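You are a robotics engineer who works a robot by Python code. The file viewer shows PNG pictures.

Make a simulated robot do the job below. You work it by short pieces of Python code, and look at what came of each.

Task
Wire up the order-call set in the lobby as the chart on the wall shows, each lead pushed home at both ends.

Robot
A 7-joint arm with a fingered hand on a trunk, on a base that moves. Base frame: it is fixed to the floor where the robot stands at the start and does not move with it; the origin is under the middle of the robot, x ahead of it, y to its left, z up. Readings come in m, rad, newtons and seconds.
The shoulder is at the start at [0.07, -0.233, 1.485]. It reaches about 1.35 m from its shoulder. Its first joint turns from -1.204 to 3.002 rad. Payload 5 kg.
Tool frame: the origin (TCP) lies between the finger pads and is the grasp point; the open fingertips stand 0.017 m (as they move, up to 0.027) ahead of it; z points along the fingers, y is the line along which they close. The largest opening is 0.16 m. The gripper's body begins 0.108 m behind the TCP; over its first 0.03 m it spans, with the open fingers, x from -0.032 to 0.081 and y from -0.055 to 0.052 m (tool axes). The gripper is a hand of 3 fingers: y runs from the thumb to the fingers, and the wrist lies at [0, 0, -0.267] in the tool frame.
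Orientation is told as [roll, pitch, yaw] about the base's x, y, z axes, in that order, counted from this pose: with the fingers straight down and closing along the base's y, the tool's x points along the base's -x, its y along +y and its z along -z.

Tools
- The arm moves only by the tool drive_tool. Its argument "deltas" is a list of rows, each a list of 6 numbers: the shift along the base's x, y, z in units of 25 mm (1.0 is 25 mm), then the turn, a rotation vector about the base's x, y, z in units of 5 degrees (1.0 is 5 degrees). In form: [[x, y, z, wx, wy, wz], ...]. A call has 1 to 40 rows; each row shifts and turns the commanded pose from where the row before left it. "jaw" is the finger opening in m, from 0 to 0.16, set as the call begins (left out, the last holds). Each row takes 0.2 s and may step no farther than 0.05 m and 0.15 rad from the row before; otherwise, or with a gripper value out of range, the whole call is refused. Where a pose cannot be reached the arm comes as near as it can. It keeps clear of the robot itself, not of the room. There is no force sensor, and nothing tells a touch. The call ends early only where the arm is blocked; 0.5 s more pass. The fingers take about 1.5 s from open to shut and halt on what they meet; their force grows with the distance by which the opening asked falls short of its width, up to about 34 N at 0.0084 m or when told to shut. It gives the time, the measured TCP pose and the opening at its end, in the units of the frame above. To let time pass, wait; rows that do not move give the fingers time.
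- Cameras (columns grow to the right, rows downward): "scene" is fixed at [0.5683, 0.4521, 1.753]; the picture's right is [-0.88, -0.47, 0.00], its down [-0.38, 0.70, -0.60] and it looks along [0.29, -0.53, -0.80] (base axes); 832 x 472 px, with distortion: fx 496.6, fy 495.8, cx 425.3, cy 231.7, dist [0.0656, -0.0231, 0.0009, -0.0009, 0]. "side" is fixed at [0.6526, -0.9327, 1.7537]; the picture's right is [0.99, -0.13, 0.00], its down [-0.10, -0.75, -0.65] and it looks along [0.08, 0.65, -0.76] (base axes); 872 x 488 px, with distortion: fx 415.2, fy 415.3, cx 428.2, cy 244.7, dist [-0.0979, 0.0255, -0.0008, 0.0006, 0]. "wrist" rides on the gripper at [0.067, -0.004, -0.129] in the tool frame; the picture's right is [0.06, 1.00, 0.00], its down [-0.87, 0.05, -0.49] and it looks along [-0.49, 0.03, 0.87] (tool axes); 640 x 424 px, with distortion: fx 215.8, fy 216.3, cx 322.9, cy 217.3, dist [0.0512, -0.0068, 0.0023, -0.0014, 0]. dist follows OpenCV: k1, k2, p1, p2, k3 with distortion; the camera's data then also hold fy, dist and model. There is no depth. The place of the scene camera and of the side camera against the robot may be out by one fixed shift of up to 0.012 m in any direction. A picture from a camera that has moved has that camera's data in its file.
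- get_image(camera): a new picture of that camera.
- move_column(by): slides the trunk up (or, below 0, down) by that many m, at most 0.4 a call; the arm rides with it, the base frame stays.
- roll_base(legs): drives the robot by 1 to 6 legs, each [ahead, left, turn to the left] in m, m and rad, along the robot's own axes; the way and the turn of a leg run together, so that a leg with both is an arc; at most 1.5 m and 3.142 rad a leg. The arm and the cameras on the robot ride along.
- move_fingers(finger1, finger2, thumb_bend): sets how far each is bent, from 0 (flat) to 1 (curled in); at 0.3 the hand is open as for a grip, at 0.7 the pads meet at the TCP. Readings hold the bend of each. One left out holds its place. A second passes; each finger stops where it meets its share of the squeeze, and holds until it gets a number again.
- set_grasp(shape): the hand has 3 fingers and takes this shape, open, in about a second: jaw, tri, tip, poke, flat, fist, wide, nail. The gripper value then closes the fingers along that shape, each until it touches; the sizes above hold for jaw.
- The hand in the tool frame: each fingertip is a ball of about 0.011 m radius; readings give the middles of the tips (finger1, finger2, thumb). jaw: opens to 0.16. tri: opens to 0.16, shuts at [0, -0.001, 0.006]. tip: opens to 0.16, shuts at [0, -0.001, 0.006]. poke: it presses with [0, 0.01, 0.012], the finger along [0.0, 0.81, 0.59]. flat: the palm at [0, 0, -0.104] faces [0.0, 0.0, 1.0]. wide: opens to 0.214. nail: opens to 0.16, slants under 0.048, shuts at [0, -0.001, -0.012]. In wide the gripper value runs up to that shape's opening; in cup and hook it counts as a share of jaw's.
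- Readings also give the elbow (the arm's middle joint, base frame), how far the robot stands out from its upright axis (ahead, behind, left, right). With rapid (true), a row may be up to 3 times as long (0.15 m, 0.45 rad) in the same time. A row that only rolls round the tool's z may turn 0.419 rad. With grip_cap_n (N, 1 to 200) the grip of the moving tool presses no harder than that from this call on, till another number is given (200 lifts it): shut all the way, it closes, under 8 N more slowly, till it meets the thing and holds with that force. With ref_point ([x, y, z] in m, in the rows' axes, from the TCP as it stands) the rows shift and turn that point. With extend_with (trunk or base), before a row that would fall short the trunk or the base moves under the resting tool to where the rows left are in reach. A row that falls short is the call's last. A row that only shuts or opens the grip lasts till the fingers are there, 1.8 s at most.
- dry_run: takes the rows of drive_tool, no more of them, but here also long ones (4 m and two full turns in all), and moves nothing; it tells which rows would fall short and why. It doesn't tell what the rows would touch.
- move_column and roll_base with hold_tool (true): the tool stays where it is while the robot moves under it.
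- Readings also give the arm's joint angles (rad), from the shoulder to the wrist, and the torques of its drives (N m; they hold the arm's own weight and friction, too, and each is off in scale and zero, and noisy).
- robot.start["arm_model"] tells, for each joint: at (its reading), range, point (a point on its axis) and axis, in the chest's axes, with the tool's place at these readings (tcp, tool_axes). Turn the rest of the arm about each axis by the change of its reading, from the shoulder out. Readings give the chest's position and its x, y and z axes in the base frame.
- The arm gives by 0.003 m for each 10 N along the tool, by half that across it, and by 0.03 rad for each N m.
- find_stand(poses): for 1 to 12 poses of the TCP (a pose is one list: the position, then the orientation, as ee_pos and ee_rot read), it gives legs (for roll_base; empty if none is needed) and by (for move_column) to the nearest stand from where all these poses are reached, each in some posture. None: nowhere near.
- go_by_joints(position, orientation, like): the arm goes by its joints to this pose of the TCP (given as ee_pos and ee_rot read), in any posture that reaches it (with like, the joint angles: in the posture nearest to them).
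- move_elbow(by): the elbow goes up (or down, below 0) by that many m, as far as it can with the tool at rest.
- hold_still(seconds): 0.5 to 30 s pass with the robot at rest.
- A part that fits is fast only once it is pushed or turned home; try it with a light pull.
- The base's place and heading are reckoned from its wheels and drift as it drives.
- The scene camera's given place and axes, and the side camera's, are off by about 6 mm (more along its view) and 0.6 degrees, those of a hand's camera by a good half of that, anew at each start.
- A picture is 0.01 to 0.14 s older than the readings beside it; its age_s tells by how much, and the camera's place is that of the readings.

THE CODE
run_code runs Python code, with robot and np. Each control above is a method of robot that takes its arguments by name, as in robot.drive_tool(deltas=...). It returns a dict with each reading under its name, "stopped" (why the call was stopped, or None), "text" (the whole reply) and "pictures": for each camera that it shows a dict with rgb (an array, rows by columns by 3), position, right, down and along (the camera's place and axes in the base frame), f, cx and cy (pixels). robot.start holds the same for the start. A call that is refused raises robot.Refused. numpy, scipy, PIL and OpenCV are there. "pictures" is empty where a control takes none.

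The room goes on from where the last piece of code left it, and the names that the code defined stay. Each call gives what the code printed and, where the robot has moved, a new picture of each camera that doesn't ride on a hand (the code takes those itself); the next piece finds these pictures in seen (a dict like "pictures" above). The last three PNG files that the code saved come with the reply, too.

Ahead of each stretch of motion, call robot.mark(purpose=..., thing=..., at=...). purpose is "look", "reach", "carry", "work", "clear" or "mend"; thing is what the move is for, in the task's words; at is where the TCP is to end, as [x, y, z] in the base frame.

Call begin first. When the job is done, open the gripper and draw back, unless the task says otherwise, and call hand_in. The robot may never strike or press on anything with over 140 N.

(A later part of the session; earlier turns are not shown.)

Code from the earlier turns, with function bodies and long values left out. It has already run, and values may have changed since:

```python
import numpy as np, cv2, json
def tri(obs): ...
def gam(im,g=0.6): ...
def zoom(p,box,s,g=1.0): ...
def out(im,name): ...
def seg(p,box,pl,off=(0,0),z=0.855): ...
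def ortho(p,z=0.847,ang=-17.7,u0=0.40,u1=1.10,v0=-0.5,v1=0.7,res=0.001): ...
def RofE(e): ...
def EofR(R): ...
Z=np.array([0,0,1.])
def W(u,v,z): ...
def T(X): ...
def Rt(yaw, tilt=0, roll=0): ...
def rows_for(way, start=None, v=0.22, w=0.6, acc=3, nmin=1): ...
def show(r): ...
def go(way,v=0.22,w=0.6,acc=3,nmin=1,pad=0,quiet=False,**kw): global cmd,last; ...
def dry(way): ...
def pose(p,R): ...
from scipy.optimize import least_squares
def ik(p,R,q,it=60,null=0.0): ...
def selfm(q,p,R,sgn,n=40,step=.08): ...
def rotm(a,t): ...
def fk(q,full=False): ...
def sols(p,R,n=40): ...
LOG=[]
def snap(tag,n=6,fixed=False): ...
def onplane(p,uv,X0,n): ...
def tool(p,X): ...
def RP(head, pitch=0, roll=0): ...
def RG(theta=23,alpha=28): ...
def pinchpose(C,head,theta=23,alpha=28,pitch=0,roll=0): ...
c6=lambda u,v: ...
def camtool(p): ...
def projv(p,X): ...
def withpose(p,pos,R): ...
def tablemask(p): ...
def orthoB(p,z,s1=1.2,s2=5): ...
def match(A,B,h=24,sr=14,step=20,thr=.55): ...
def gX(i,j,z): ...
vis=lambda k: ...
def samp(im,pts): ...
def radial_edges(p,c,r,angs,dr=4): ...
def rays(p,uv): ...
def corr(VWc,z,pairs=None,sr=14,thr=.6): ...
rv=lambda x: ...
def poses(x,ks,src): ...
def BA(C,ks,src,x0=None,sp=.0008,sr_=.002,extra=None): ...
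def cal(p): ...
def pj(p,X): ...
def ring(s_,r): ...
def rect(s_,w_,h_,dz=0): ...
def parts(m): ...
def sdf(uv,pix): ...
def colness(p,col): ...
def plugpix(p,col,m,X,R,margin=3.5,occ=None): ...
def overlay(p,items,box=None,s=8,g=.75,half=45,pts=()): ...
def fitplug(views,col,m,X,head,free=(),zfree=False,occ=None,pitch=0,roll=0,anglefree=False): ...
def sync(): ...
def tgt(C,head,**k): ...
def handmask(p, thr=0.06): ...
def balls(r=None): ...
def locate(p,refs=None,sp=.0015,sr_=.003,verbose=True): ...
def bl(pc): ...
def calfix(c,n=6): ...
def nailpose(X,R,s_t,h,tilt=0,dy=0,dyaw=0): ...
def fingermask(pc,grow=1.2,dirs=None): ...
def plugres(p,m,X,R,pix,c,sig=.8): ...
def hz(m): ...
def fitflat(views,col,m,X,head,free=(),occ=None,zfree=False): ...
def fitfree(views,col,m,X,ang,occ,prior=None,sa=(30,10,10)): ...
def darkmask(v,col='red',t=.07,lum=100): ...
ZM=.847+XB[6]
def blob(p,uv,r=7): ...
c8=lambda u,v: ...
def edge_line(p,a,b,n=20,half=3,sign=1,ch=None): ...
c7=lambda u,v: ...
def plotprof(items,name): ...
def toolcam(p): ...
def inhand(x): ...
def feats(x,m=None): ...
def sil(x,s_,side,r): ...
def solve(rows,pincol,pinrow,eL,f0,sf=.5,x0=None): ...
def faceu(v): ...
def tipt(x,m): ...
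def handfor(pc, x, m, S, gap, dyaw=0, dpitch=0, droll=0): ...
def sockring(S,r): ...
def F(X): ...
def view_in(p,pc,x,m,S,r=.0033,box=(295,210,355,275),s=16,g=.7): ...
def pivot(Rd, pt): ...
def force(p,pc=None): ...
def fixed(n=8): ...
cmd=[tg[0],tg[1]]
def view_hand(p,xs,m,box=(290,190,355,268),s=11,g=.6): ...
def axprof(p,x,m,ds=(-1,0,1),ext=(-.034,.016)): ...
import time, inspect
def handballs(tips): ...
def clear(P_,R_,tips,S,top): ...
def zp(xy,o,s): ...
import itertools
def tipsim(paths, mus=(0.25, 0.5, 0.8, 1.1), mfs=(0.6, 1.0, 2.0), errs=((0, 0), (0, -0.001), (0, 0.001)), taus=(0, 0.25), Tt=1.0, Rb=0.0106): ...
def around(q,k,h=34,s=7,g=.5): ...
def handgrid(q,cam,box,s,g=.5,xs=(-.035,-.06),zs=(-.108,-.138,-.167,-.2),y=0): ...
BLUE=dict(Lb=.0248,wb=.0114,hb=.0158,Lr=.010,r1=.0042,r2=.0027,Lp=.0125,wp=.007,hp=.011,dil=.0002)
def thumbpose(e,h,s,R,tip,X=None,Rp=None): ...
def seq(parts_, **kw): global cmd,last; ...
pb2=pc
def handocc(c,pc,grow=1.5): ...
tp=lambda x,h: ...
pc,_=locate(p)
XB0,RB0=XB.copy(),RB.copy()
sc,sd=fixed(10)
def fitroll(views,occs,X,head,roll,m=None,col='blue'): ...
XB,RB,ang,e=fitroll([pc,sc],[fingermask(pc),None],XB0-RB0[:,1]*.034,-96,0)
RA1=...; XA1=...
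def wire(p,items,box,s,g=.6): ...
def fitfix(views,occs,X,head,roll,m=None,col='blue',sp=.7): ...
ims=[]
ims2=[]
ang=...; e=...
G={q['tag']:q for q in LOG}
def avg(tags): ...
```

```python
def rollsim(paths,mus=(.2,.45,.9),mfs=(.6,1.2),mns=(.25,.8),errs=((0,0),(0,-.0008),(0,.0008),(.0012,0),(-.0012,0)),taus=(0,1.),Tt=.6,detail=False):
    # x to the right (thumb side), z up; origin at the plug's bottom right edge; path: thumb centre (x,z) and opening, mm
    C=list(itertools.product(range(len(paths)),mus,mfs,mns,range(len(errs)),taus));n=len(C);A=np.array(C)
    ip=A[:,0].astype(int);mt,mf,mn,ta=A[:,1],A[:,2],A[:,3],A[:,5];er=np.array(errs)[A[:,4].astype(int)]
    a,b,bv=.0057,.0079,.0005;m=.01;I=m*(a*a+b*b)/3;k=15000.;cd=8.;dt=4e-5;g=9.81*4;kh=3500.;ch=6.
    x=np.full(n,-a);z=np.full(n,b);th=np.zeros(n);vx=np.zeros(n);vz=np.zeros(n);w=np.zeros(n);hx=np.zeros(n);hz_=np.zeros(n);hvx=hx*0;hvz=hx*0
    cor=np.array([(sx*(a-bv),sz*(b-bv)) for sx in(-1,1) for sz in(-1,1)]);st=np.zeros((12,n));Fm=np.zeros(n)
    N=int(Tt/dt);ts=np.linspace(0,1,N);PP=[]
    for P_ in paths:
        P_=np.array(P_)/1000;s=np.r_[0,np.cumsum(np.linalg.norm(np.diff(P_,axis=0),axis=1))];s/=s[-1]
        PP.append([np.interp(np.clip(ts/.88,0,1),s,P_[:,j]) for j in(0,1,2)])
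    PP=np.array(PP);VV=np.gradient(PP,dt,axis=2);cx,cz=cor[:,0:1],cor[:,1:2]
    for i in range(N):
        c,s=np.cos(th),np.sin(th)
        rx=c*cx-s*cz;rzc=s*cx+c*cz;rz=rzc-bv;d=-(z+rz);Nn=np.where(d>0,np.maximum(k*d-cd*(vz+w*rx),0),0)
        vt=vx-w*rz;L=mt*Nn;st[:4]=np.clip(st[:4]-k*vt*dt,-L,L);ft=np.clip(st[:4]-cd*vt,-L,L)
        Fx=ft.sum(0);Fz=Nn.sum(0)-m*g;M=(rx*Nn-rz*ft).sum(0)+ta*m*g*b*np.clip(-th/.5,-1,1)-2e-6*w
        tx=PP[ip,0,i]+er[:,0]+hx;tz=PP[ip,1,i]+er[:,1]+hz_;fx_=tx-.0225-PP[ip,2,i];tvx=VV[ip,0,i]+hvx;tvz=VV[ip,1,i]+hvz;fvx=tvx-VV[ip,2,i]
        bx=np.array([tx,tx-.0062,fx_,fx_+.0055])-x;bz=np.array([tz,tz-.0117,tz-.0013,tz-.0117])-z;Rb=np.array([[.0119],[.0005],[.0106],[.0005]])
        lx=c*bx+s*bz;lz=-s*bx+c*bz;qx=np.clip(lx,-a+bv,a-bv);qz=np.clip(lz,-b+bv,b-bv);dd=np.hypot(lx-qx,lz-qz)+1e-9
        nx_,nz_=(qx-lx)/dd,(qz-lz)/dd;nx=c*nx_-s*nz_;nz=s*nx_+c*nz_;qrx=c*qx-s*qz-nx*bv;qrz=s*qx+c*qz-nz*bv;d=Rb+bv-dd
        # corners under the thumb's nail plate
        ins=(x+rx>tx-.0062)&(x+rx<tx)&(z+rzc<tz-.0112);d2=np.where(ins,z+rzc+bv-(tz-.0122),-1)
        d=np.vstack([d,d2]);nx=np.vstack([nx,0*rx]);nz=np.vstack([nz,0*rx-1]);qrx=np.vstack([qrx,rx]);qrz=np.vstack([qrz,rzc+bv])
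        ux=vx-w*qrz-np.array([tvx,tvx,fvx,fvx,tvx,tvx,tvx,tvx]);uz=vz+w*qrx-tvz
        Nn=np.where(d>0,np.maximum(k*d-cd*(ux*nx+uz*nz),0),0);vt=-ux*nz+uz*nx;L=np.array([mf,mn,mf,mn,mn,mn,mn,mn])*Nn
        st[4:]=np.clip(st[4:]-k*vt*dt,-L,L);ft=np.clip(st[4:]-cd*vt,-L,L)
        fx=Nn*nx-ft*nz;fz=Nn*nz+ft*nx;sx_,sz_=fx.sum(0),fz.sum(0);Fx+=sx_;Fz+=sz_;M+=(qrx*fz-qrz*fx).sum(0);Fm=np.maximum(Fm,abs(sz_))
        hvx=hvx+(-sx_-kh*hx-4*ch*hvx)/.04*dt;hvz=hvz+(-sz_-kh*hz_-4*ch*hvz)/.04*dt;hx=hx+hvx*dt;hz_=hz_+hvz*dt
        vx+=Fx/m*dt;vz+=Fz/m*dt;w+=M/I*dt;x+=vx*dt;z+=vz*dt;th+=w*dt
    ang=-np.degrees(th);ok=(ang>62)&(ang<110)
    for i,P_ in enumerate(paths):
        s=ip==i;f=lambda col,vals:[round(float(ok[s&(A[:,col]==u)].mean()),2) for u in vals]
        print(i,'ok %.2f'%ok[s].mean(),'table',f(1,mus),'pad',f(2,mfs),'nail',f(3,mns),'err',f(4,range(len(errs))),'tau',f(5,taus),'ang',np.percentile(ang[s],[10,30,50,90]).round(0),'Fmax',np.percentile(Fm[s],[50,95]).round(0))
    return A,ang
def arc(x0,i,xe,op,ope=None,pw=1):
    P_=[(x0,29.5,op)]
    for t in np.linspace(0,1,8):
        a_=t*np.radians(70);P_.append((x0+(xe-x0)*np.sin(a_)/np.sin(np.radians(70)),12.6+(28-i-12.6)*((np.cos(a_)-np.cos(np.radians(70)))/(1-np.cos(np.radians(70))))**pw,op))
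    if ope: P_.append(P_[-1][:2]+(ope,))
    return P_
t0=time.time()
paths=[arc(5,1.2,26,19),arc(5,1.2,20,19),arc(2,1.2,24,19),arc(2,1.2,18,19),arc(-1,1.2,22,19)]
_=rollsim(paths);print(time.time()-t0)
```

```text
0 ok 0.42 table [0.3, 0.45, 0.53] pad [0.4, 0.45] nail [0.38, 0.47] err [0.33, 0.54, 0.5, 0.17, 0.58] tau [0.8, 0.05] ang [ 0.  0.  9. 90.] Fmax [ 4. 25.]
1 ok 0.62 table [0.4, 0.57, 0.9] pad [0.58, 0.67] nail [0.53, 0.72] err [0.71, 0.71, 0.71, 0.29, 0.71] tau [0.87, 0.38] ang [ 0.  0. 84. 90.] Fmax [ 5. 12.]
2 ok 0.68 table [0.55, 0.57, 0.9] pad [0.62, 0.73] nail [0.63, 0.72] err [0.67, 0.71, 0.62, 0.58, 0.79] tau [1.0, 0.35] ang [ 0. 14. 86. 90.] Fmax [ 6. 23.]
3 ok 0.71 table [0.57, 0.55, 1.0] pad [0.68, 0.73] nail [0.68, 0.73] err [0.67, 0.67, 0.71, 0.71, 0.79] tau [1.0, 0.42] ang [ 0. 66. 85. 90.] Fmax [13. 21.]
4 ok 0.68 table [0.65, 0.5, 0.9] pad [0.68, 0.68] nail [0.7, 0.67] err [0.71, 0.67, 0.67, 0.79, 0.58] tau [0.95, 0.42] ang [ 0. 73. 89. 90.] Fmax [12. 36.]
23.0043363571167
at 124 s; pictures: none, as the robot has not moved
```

```python
t0=time.time()
def pth(x0,h1,x2,h2,x3,h3,x4,op):
    return [(x0,29.3,op),(x0,h1,op),(x2,h2,op),(x3,h3,op),(x4,12.6,op)]
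paths=[pth(1,26.8,12,26,18,21,19,17),pth(1,26.8,12,26,17,21,17,17),pth(1,26.8,10,25.5,14,20,15,17),pth(3,26.5,12,24.5,14,19,14,17),
       pth(-2,26.8,10,27,17,22,18,17),pth(1,26,12,24.5,18,20,20,17),pth(1,26.8,12,26,18,21,19,14),pth(1,26.8,12,26,18,21,19,11),
       pth(3,26.5,10,25,12,20,12,14),pth(3,26.5,14,24.5,20,20,22,14),pth(3,26.5,14,24.5,20,20,22,11),pth(3,26.5,9,25,10,20,10,17)]
A_,an=rollsim(paths,errs=((0,0),(.001,-.0006),(-.001,.0006)),taus=(.3,1.,2.));print(time.time()-t0)
```

```text
0 ok 0.54 table [0.22, 0.56, 0.83] pad [0.5, 0.57] nail [0.37, 0.7] err [0.64, 0.44, 0.53] tau [0.83, 0.53, 0.25] ang [-0.  0. 73. 91.] Fmax [10. 21.]
1 ok 0.55 table [0.25, 0.56, 0.83] pad [0.52, 0.57] nail [0.39, 0.7] err [0.67, 0.44, 0.53] tau [0.83, 0.56, 0.25] ang [-0.  0. 71. 90.] Fmax [14. 20.]
2 ok 0.65 table [0.5, 0.44, 1.0] pad [0.59, 0.7] nail [0.59, 0.7] err [0.64, 0.64, 0.67] tau [1.0, 0.47, 0.47] ang [-0.  0. 69. 90.] Fmax [18. 22.]
3 ok 0.62 table [0.36, 0.56, 0.94] pad [0.61, 0.63] nail [0.48, 0.76] err [0.61, 0.67, 0.58] tau [0.94, 0.44, 0.47] ang [-0.  0. 65. 90.] Fmax [ 9. 26.]
4 ok 0.38 table [0.0, 0.36, 0.78] pad [0.37, 0.39] nail [0.26, 0.5] err [0.42, 0.56, 0.17] tau [0.5, 0.33, 0.31] ang [ 0.  9. 18. 94.] Fmax [16. 38.]
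5 ok 0.63 table [0.44, 0.44, 1.0] pad [0.57, 0.69] nail [0.56, 0.7] err [0.61, 0.56, 0.72] tau [0.94, 0.53, 0.42] ang [ 0.  0. 85. 91.] Fmax [10. 27.]
6 ok 0.57 table [0.31, 0.58, 0.83] pad [0.54, 0.61] nail [0.37, 0.78] err [0.64, 0.44, 0.64] tau [0.83, 0.58, 0.31] ang [-1.  0. 77. 91.] Fmax [12. 28.]
7 ok 0.59 table [0.36, 0.58, 0.83] pad [0.57, 0.61] nail [0.39, 0.8] err [0.67, 0.44, 0.67] tau [0.83, 0.61, 0.33] ang [-2.  1. 68. 90.] Fmax [17. 31.]
8 ok 0.36 table [0.36, 0.39, 0.33] pad [0.35, 0.37] nail [0.33, 0.39] err [0.25, 0.61, 0.22] tau [0.78, 0.14, 0.17] ang [-0.  0. 52. 90.] Fmax [14. 26.]
9 ok 0.40 table [0.06, 0.47, 0.67] pad [0.3, 0.5] nail [0.3, 0.5] err [0.36, 0.39, 0.44] tau [0.72, 0.28, 0.19] ang [-9.  0.  1. 90.] Fmax [ 9. 29.]
10 ok 0.42 table [0.11, 0.47, 0.67] pad [0.31, 0.52] nail [0.33, 0.5] err [0.36, 0.44, 0.44] tau [0.78, 0.28, 0.19] ang [-9.  1. 18. 84.] Fmax [16. 29.]
11 ok 0.29 table [0.36, 0.5, 0.0] pad [0.28, 0.3] nail [0.26, 0.31] err [0.22, 0.25, 0.39] tau [0.67, 0.11, 0.08] ang [-0.  0. 50. 90.] Fmax [19. 28.]
37.872992277145386
at 124 s; pictures: none, as the robot has not moved
```

```python
XA,RA,ang,e=fitfix([sc,sd,pb2],[None,None,fingermask(pb2,grow=2.5)],W(.7535,.2741,.858),-84,0);RA=RP(ang[0])
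OFF=np.array([-.0009,.0026,.0006])
tg=nailpose(XA,RA,.0235,.034,0,0,6)
robot.mark(purpose='reach',thing='blue lead, first plug',at=[float(a) for a in tg[0]])
go([((cmd[0]+tg[0])/2+Z*.006,Rt(-72,2,-2)),tg],v=.11,w=.5,acc=3,jaw=.0155,grip_cap_n=8)
p=snap('b4',8,True);pc,_=locate(p);pb4=pc
X,R,ang,e=fitfix([pc],[fingermask(pc)],XA,-85.8,0,sp=.05);print(T(X).round(4),ang,e,((X-XA)@RA*1000).round(1))
out(wire(pc,[(BLUE,X,R)],(275,160,375,260),9),'a.png')
out(zoom(p,(0,0,640,424),2,.7),'b.png')
```

```text
t 126.3 stop None pos [0.7986 0.0554 0.8839] uvz [0.744  0.2956 0.8839] rot [  0.     0.17 -79.58] 
  err mm(uvz) [-1.1  2.6  1.1] deg [0.17 0.03 0.22] gap 0.0159 bend [0.71, 0.71, 0.57] 
  tips [[0.0146, 0.0179, -0.0121], [-0.0145, 0.0189, -0.012], [0.0003, -0.0203, -0.0133]] 
  q [1.555, 0.677, -2.101, 1.892, -1.056, -0.178, 2.559] tau [47.65, 0.61, 11.94, 1.7, 0.06, -0.28, -0.26]
b4 528 corr [ 0.1  0.7  0.1 -2.1  0.6 -0.1] sg [0.1 0.1 0.1 0.5 0.6 0.5] rms 0.17 true-cmd [-0.2  3.4  1.2]
[0.7525 0.2744 0.8573] [-84.3  -0. ] 1.11 [-0.8  0.7  0. ]
at 126 s; pictures: scene, side, a.png, b.png
```

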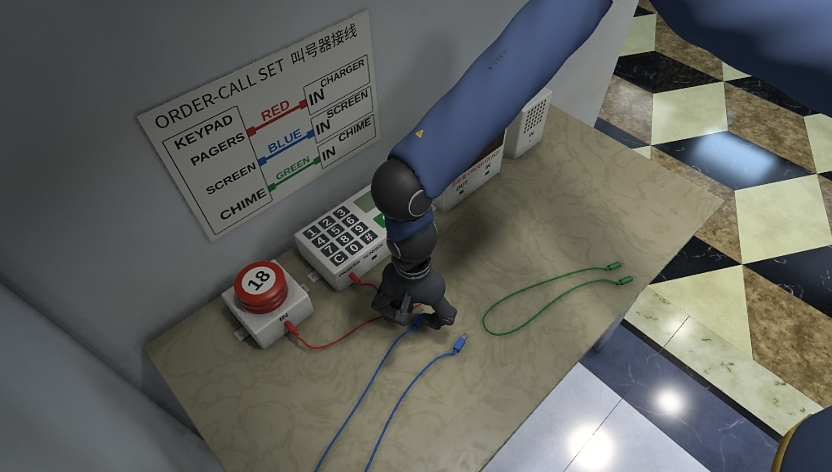

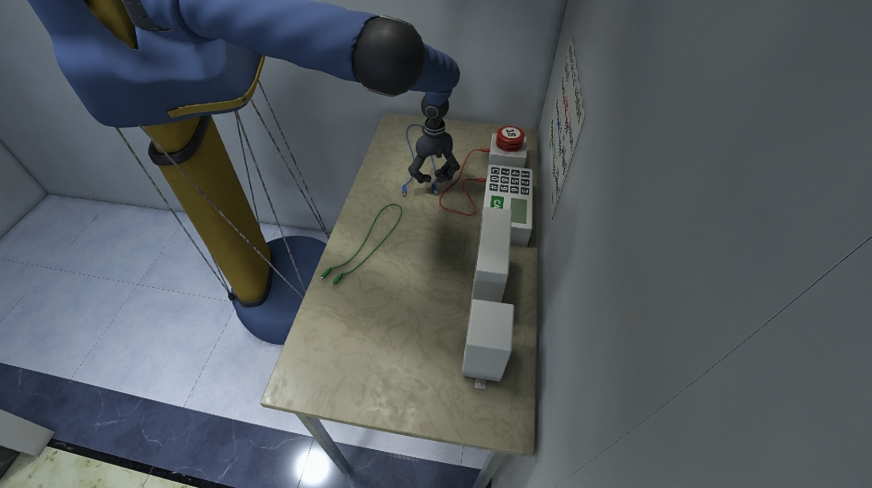

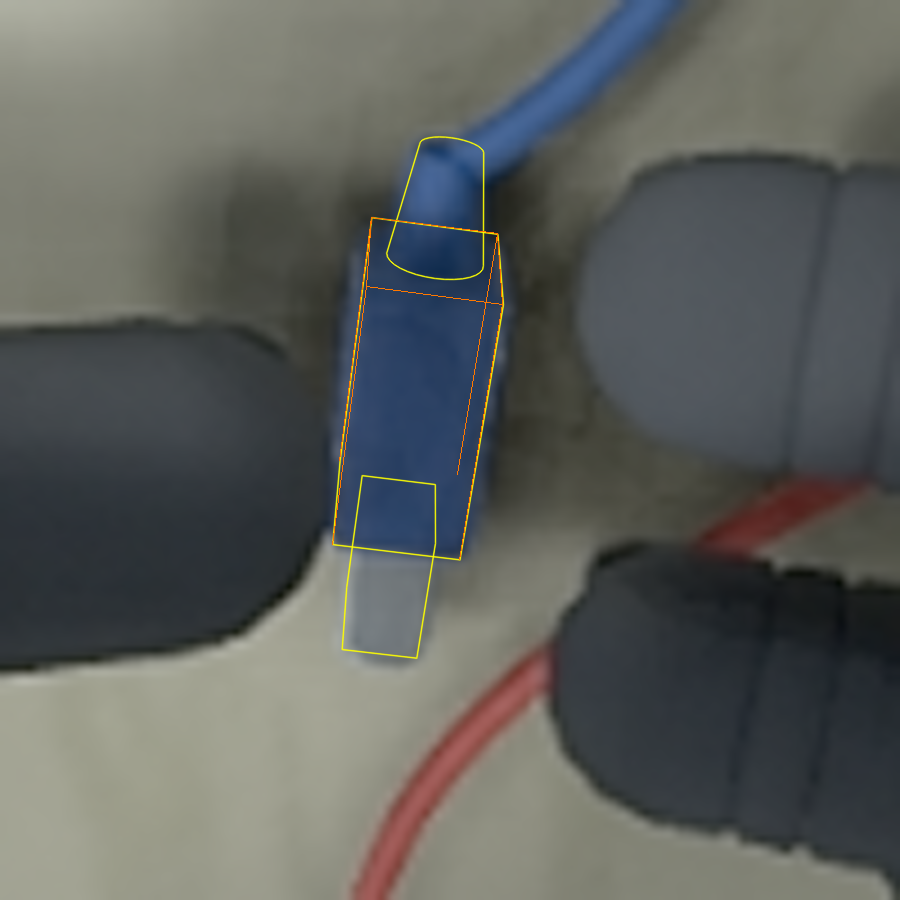

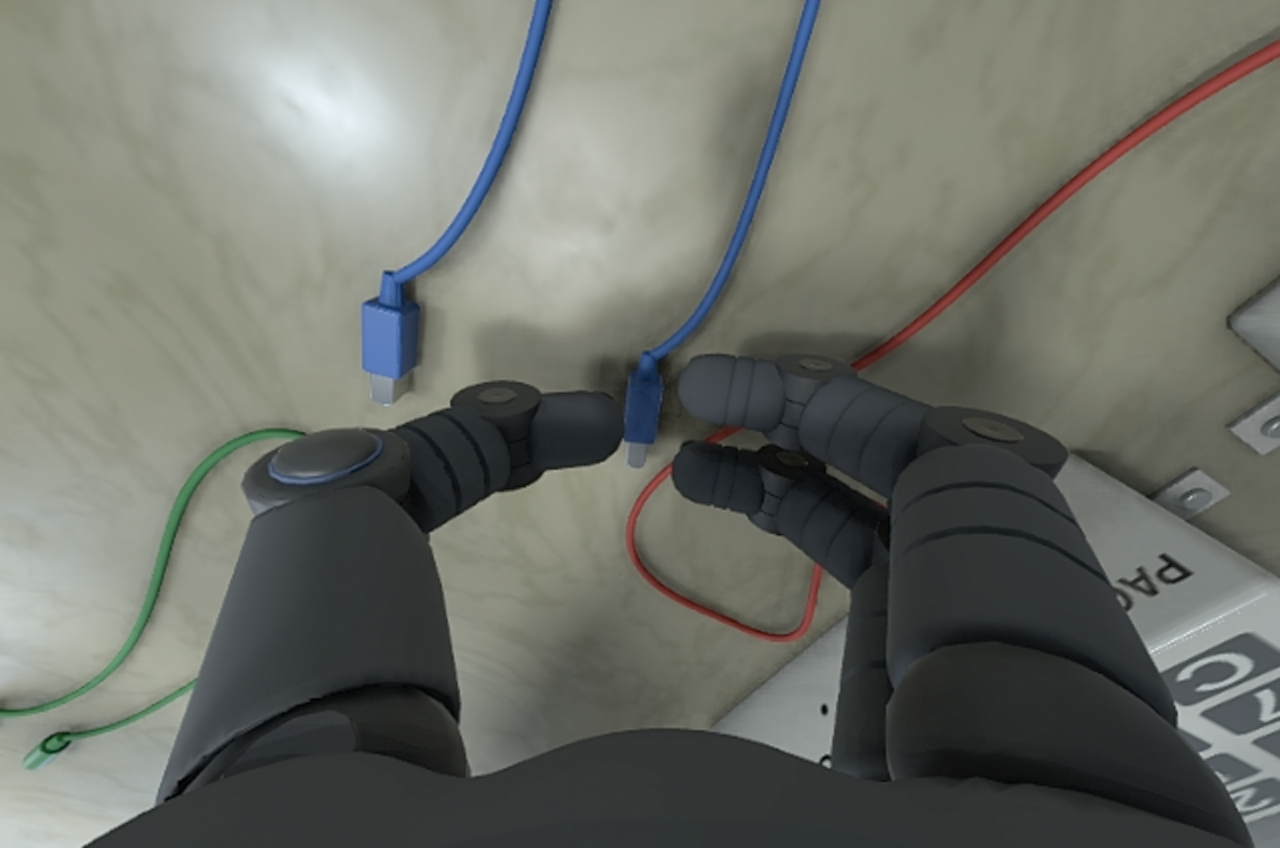

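```python
XA,RA=X,RP(ang[0]);OFF=pc['ee']-cmd[0];print(OFF)
Rs=Rt(ang[0]+5);tip=np.array([0,-.0199,-.0133])
tp=lambda x,h: thumbpose(-.0057-x/1000,h/1000,.0212,Rs,tip,XA,RA)
robot.mark(purpose='work',thing='roll the blue plug flat into the grip',at=[float(a) for a in tp(15,12.7)[0]])
seq([([tp(1.5,35),tp(1,30)],.04,2,0),([tp(1,26.8)],.012,1,1),([tp(6,26.5),tp(10,25.4),tp(14,20),tp(15.3,12.7)],.014,1,0)])
p=snap('b5',8,True);pc,_=locate(p)
out(zoom(p,(275,150,375,270),8,.55),'a.png')
out(zoom(p['scene'],(380,290,470,370),11,.6),'b.png')
out(zoom(p['side'],(400,160,470,210),14,.6),'c.png')
```

```text
[-0.0002  0.0034  0.0012]
t 129.9 stop None pos [0.7979 0.054  0.8586] uvz [0.7437 0.294  0.8586] rot [  0.     0.06 -79.7 ] 
  err mm(uvz) [ 0.2  2.3 11. ] deg [ 0.06  0.01 -0.4 ] gap 0.0187 bend [0.71, 0.71, 0.58] 
  tips [[0.0146, 0.0179, -0.0121], [-0.0145, 0.0189, -0.012], [0.0001, -0.0157, -0.017]] 
  q [1.517, 0.665, -2.11, 1.854, -1.028, -0.197, 2.532] tau [32.79, -0.4, 4.83, 1.69, 0.87, 0.43, -0.22]
b5 348 corr [ 0.3  0.9 -0.7 -2.6 -0.3  2.5] sg [0.1 0.1 0.1 0.7 0.9 0.7] rms 0.19 true-cmd [ 1.2  3.  10.3]
at 130 s; pictures: scene, side, a.png, b.png, c.png
```

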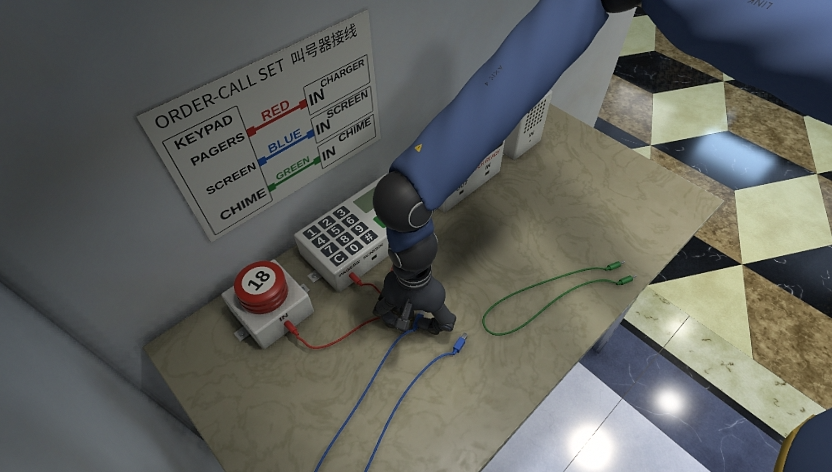

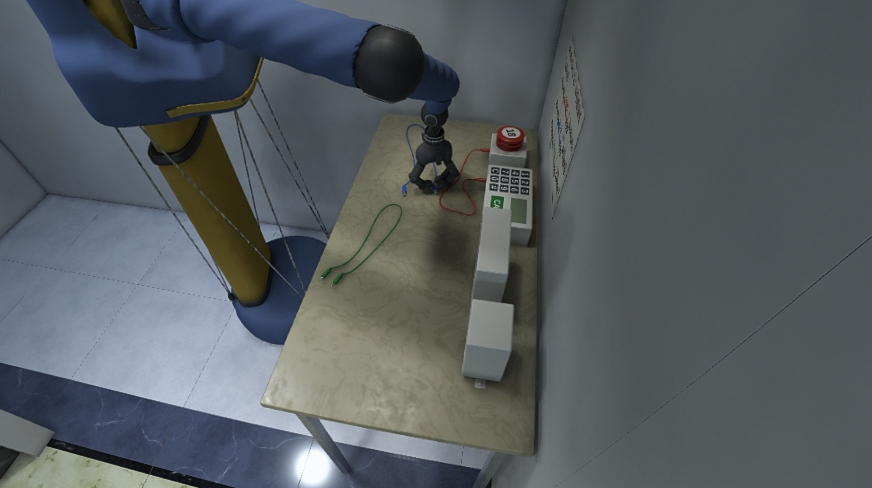

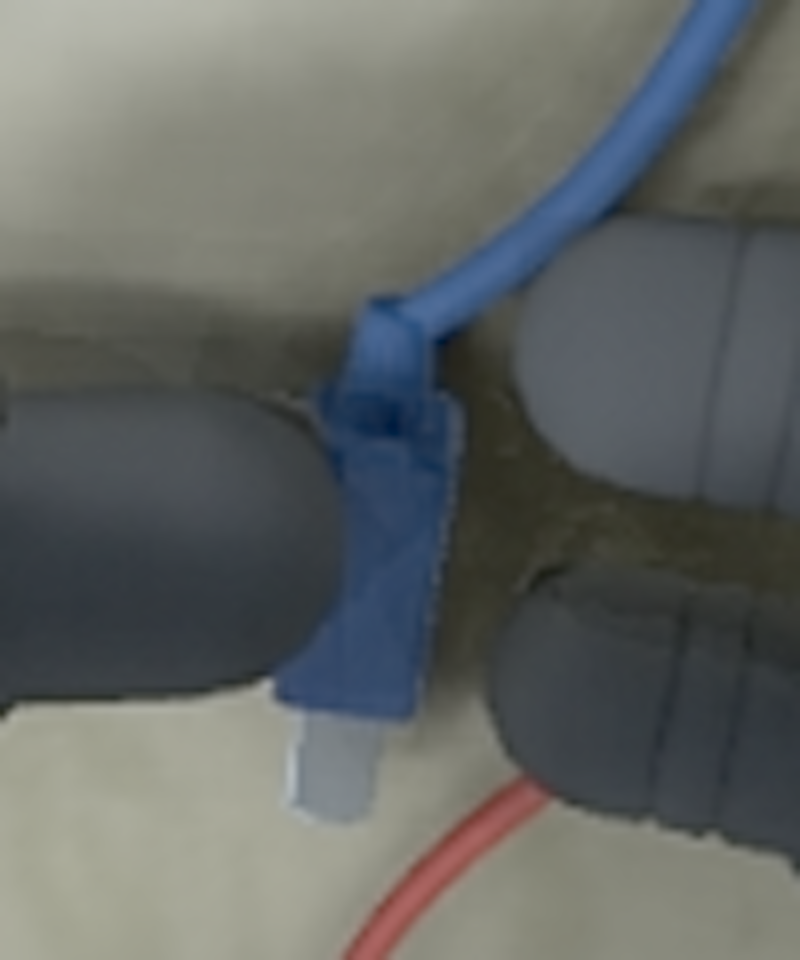

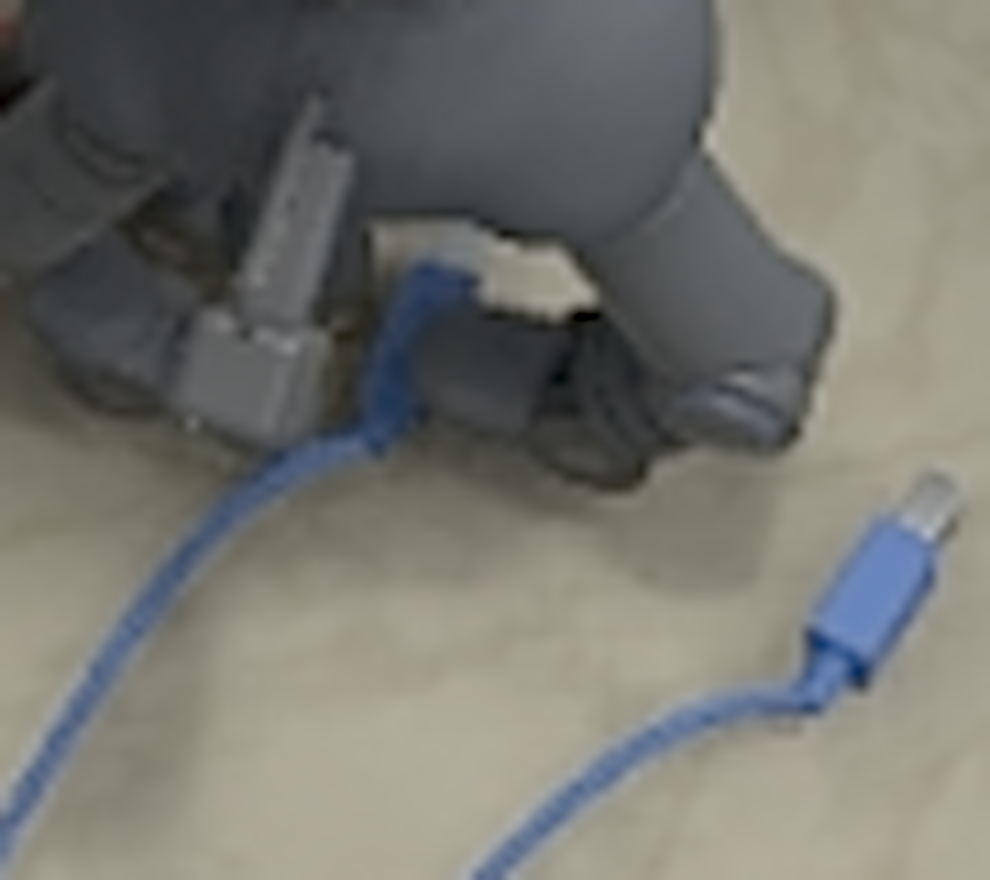

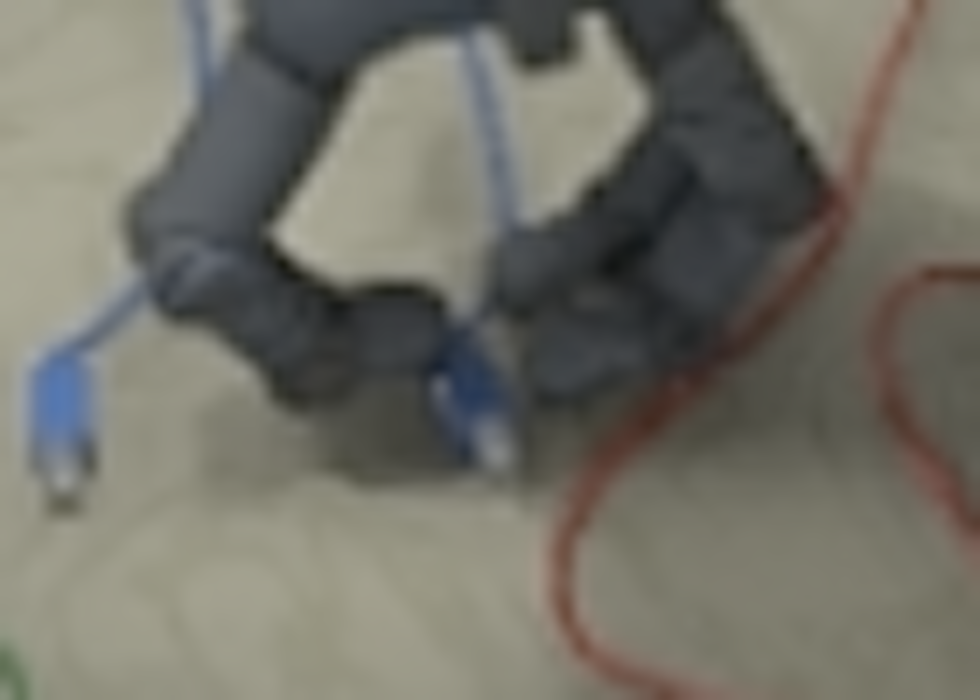

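```python
pb5=pc
def rolled(th,X0=None,R0_=None,slip=0):
    X0=XA if X0 is None else X0;R0_=RA if R0_ is None else R0_
    O=X0-R0_[:,1]*(.0057-slip)-Z*.0079;R=R0_@rv(np.radians(th)*np.array([1.,0,0]));return O+R[:,1]*.0057+R[:,2]*.0079,R
print(rolled(20)[1][:,2]@RA[:,1])
out(np.hstack([wire(pc,[(BLUE,)+rolled(th)],(300,180,345,258),9,.55) for th in (0,10,20)]),'a.png')
print(T(bl(pc)[2]),((bl(pc)[2]-XA)@RA*1000).round(1))
```

```text
-0.34202014332566877
[0.7298 0.2877 0.8749] [-21.2 -15.5  17.6]
at 130 s; pictures: a.png
```

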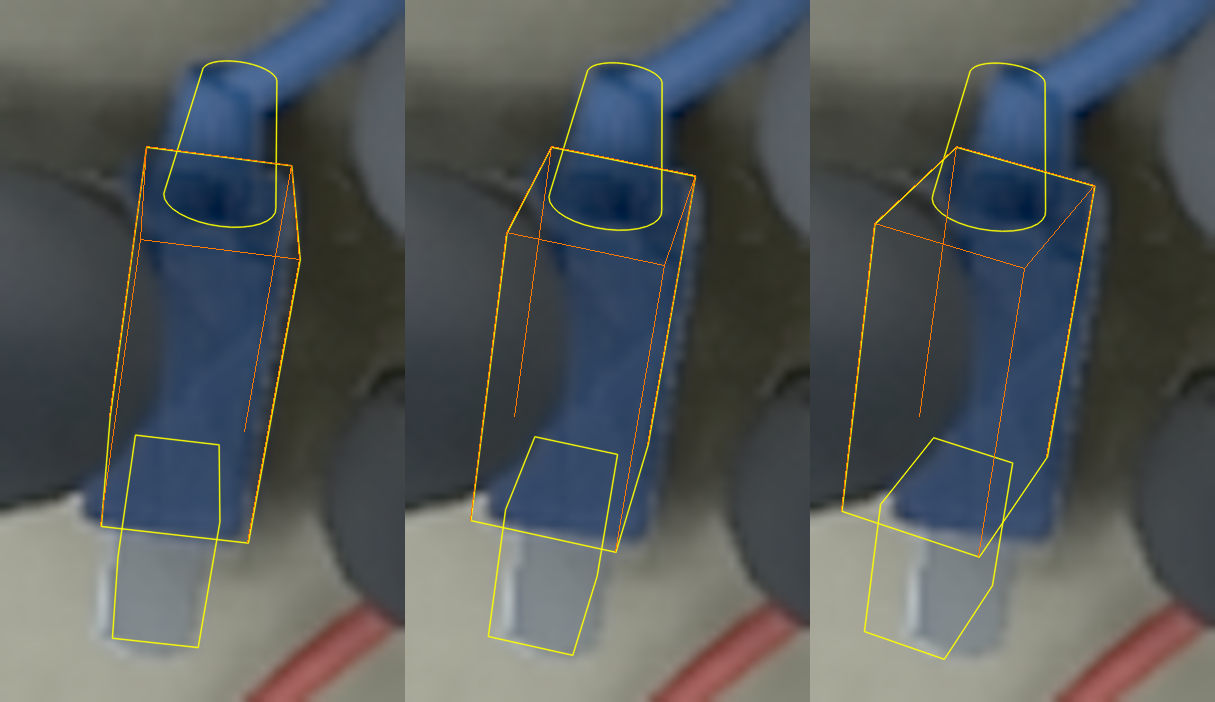

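```python
robot.mark(purpose='mend',thing='ease the thumb and roll the blue plug over',at=[float(a) for a in tp(15,24)[0]])
seq([([tp(14.5,23.8)],.012,1,1)])
p=snap('b6',8,True);pc,_=locate(p)
print('thumb',((bl(pc)[2]-XA)@RA*1000).round(1)+[0,5.7,7.9])
out(zoom(p,(275,150,375,270),8,.55),'a.png')
out(np.hstack([wire(pc,[(BLUE,)+rolled(th)],(300,170,345,248),9,.55) for th in (0,20,40)]),'b.png')
```

```text
t 131.4 stop None pos [0.7975 0.055  0.8597] uvz [0.743  0.2949 0.8597] rot [ -0.06   0.29 -79.53] 
  err mm(uvz) [-1.2  2.8  1. ] deg [ 0.27  0.11 -0.23] gap 0.0176 bend [0.71, 0.71, 0.57] 
  tips [[0.0146, 0.0179, -0.0121], [-0.0145, 0.0189, -0.012], [-0.0003, -0.0199, -0.0132]] 
  q [1.518, 0.67, -2.107, 1.864, -1.031, -0.199, 2.536] tau [48.5, 0.44, 12.18, 1.63, -0.03, -0.17, -0.22]
b6 368 corr [-0.3  0.   0.2 -3.5 -2.  -0.4] sg [0.1 0.1 0.1 0.7 0.9 0.7] rms 0.19 true-cmd [-0.6  3.1  1.2]
thumb [-20.7 -15.   23.7]
at 131 s; pictures: scene, side, a.png, b.png
```

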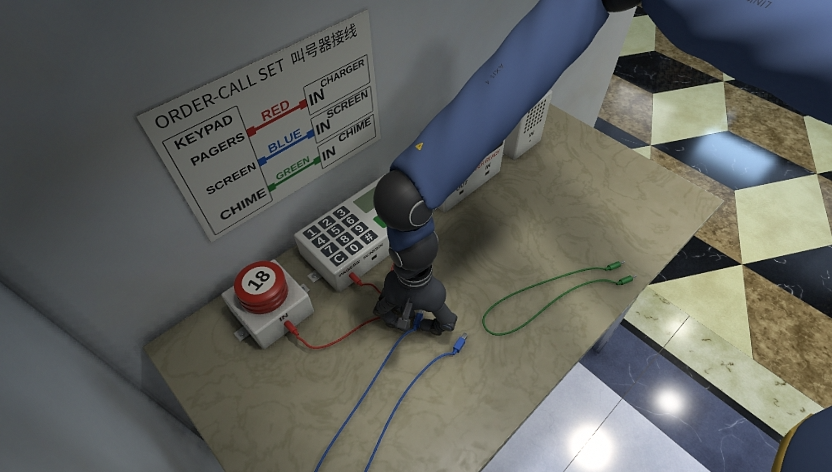

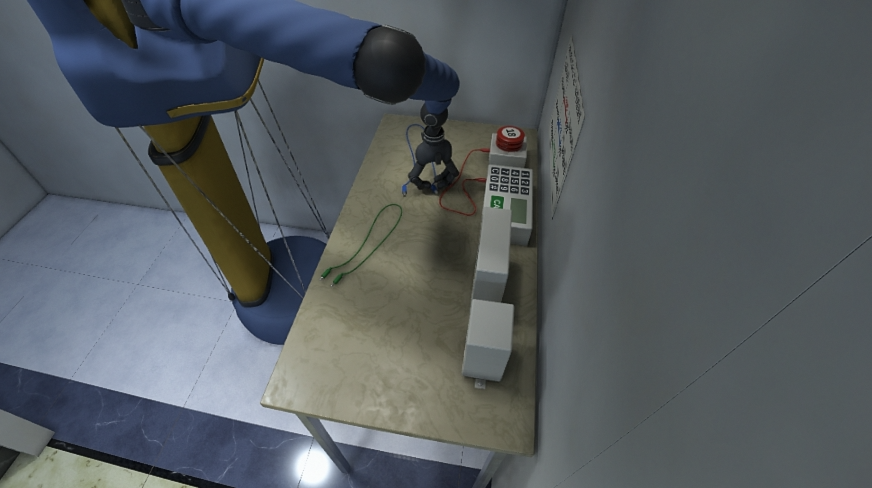

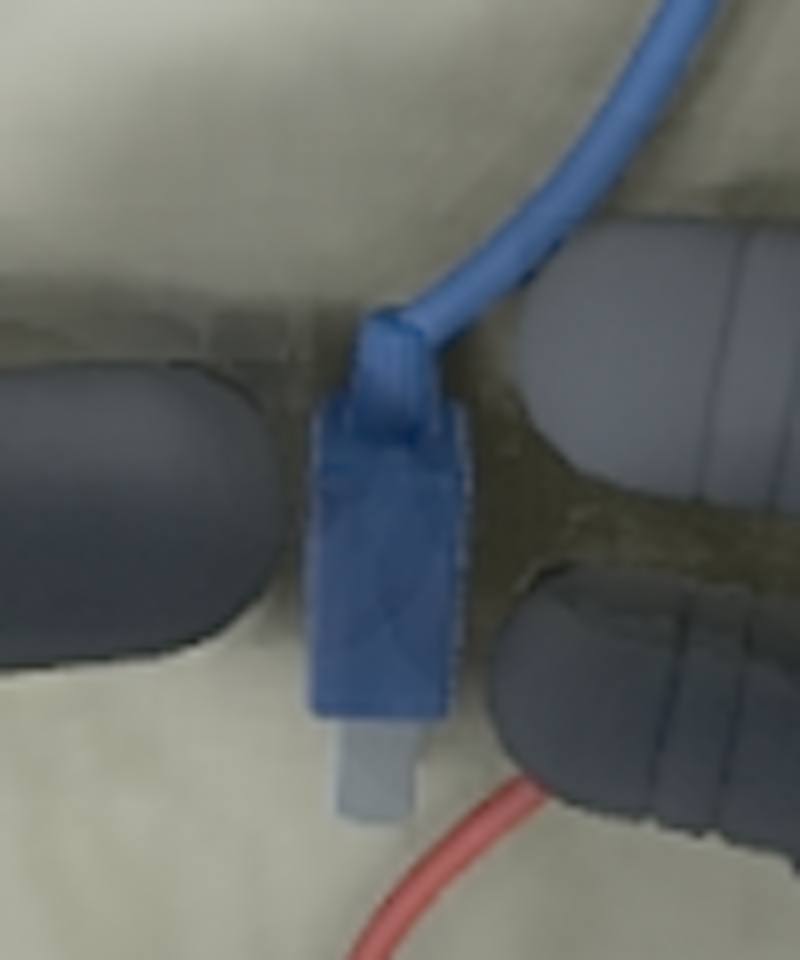

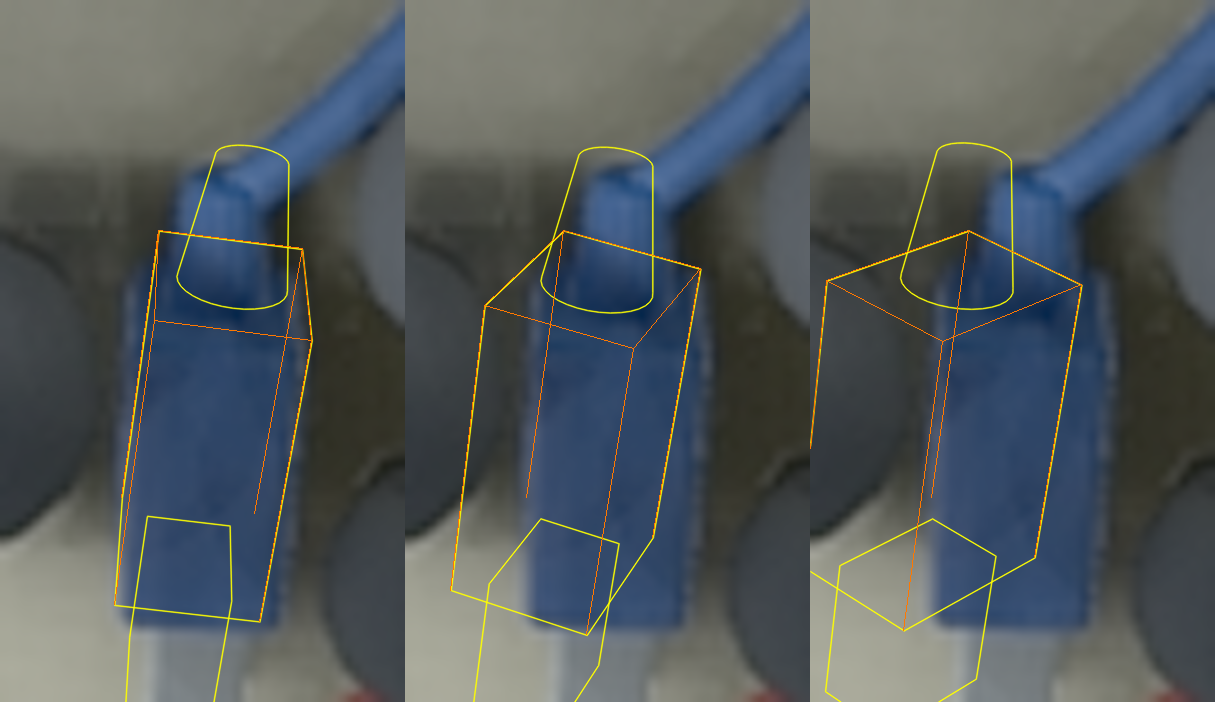

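```python
src=inspect.getsource(rollsim)
src=src.replace('def rollsim','def rollsim2').replace('np.array([tx,tx-.0062,fx_,fx_+.0055])','np.array([tx,tx+.001,fx_,fx_-.001])').replace('np.array([tz,tz-.0117,tz-.0013,tz-.0117])','np.array([tz,tz-.0139,tz-.0013,tz-.0137])').replace('ins=(x+rx>tx-.0062)','ins=(x+rx>tx+1)')
exec(src)
def pj2(x0,i,mid,xe,op):
    h0=15.3+np.sqrt(12.4**2-(x0+.5)**2)
    return [(x0,h0+1.5,op),(x0,h0-i,op)]+[(a,b,op) for a,b in mid]+[(xe,14.7,op)]
t0=time.time()
paths=[pj2(4.5,1.2,[(12,24.5),(18,21),(22,17.5)],23,16),pj2(4.5,1.2,[(11,24.5),(16,21),(18,17.5)],18,16),pj2(4.5,1.2,[(10,24.5),(14,21),(15,17.5)],15,16),
       pj2(3,1.2,[(10,25),(15,21.5),(17,17.5)],17,16),pj2(3,1.2,[(10,25),(16,21.5),(20,17.5)],21,16),pj2(3,1.2,[(9,25),(12,21.5),(13,17.5)],13,16),
       pj2(4.5,1.2,[(12,24.5),(18,21),(22,17.5)],23,13),pj2(4.5,1.2,[(11,24.5),(16,21),(18,17.5)],18,13),pj2(3,1.2,[(10,25),(16,21.5),(20,17.5)],21,13),
       pj2(4.5,1.8,[(12,23.5),(18,19.5),(22,16)],23,16),pj2(3,1.8,[(10,24),(16,20),(20,16.5)],21,16),pj2(3,1.8,[(10,24),(15,20),(17,16.5)],17,16)]
A_,an=rollsim2(paths,mus=(.25,.5,.9),mfs=(.7,1.,1.6),mns=(.2,),errs=((0,0),(.001,.0005),(-.001,-.0005),(-.001,.0005)),taus=(.3,1.,3.));print(time.time()-t0)
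```

```text
0 ok 0.53 table [0.42, 0.53, 0.64] pad [0.33, 0.53, 0.72] nail [0.53] err [0.7, 0.0, 0.7, 0.7] tau [0.67, 0.58, 0.33] ang [ 0.  0. 77. 90.] Fmax [ 6. 19.]
1 ok 0.58 table [0.39, 0.61, 0.75] pad [0.42, 0.64, 0.69] nail [0.58] err [0.81, 0.0, 0.7, 0.81] tau [0.67, 0.61, 0.47] ang [ 0.  0. 65. 90.] Fmax [ 7. 14.]
2 ok 0.33 table [0.56, 0.44, 0.0] pad [0.22, 0.33, 0.44] nail [0.33] err [0.48, 0.19, 0.33, 0.33] tau [0.61, 0.31, 0.08] ang [-0.  0. 56. 90.] Fmax [ 7. 18.]
3 ok 0.55 table [0.42, 0.47, 0.75] pad [0.44, 0.56, 0.64] nail [0.55] err [0.74, 0.0, 0.67, 0.78] tau [0.67, 0.58, 0.39] ang [ 0.  0. 64. 90.] Fmax [ 8. 18.]
4 ok 0.56 table [0.44, 0.47, 0.75] pad [0.39, 0.58, 0.69] nail [0.56] err [0.81, 0.04, 0.63, 0.74] tau [0.67, 0.47, 0.53] ang [ 0.  0. 74. 90.] Fmax [ 7. 17.]
5 ok 0.29 table [0.58, 0.28, 0.0] pad [0.19, 0.28, 0.39] nail [0.29] err [0.44, 0.37, 0.19, 0.15] tau [0.5, 0.19, 0.17] ang [ 0. 50. 52. 90.] Fmax [16. 23.]
6 ok 0.56 table [0.44, 0.58, 0.64] pad [0.39, 0.53, 0.75] nail [0.56] err [0.74, 0.04, 0.74, 0.7] tau [0.67, 0.61, 0.39] ang [ 0.  4. 75. 80.] Fmax [ 8. 23.]
7 ok 0.61 table [0.44, 0.64, 0.75] pad [0.44, 0.64, 0.75] nail [0.61] err [0.89, 0.04, 0.7, 0.81] tau [0.67, 0.61, 0.56] ang [ 0.  1. 65. 79.] Fmax [ 9. 20.]
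8 ok 0.64 table [0.44, 0.72, 0.75] pad [0.53, 0.64, 0.75] nail [0.64] err [0.85, 0.04, 0.78, 0.89] tau [0.67, 0.64, 0.61] ang [ 0.  6. 78. 88.] Fmax [ 9. 22.]
9 ok 0.63 table [0.19, 0.78, 0.92] pad [0.44, 0.67, 0.78] nail [0.63] err [0.59, 0.7, 0.59, 0.63] tau [0.75, 0.64, 0.5] ang [ 0.  0. 78. 89.] Fmax [ 5. 15.]
10 ok 0.66 table [0.33, 0.64, 1.0] pad [0.53, 0.69, 0.75] nail [0.66] err [0.7, 0.81, 0.59, 0.52] tau [0.92, 0.5, 0.56] ang [ 0. 48. 77. 90.] Fmax [ 8. 11.]
11 ok 0.70 table [0.47, 0.64, 1.0] pad [0.58, 0.69, 0.83] nail [0.7] err [0.7, 0.78, 0.7, 0.63] tau [0.92, 0.69, 0.5] ang [-0. 63. 66. 90.] Fmax [11. 17.]
37.844653367996216
at 131 s; pictures: none, as the robot has not moved
```

```python
XA,RA,ang,e=fitfix([pc],[fingermask(pc)],XA,-80,0,sp=.05);RA=RP(ang[0]);print(T(XA).round(4),ang,e)
tg=nailpose(XA,RA,.0225,.052,0,.002,5)
robot.mark(purpose='mend',thing='blue lead, first plug: change to the pads',at=[float(a) for a in tg[0]])
go([(tg[0]+Z*.006,tg[1])],v=.10,acc=2,quiet=True)
last=robot.set_grasp(shape='jaw');print(last['fingertips'])
go([tg],v=.02,acc=1,jaw=.015,grip_cap_n=20,pad=5)
p=snap('b7',8,True);pc,_=locate(p);pb7=pc
X,R,ang,e=fitfix([pc],[fingermask(pc)],XA,ang[0],0,sp=.05);print(T(X).round(4),ang,e,((X-XA)@RA*1000).round(1))
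out(wire(pc,[(BLUE,X,R)],(275,150,375,250),9),'a.png')
out(zoom(p,(0,0,640,424),2,.7),'b.png')
```

```text
[0.7542 0.2739 0.8573] [-78.4  -0. ] 1.14
[[0.015, 0.0841, 0.0084], [-0.0146, 0.0841, 0.008], [0.0004, -0.0896, 0.0053]]
t 135.5 stop None pos [0.7974 0.0541 0.9003] uvz [0.7432 0.294  0.9003] rot [ -0.23   0.4  -73.57] 
  err mm(uvz) [-2.9  2.7  0.1] deg [ 0.32  0.33 -0.17] gap 0.0447 bend [0.62, 0.62, 0.56] 
  tips [[0.0157, 0.0274, 0.0068], [-0.0146, 0.0267, 0.0071], [0.0002, -0.0424, 0.0058]] 
  q [1.581, 0.686, -2.101, 1.908, -1.068, -0.157, 2.463] tau [48.23, -0.25, 12.5, 1.15, 0.05, -0.19, -0.28]
b7 643 corr [ 0.9 -0.4  0.5 -2.3 -0.5 -1. ] sg [0.1 0.1 0.1 0.4 0.5 0.4] rms 0.19 true-cmd [-1.1  3.1  0.7]
[0.7543 0.2732 0.8573] [-79.8  -0. ] 0.87 [ 0.6 -0.2  0. ]
at 136 s; pictures: scene, side, a.png, b.png
```

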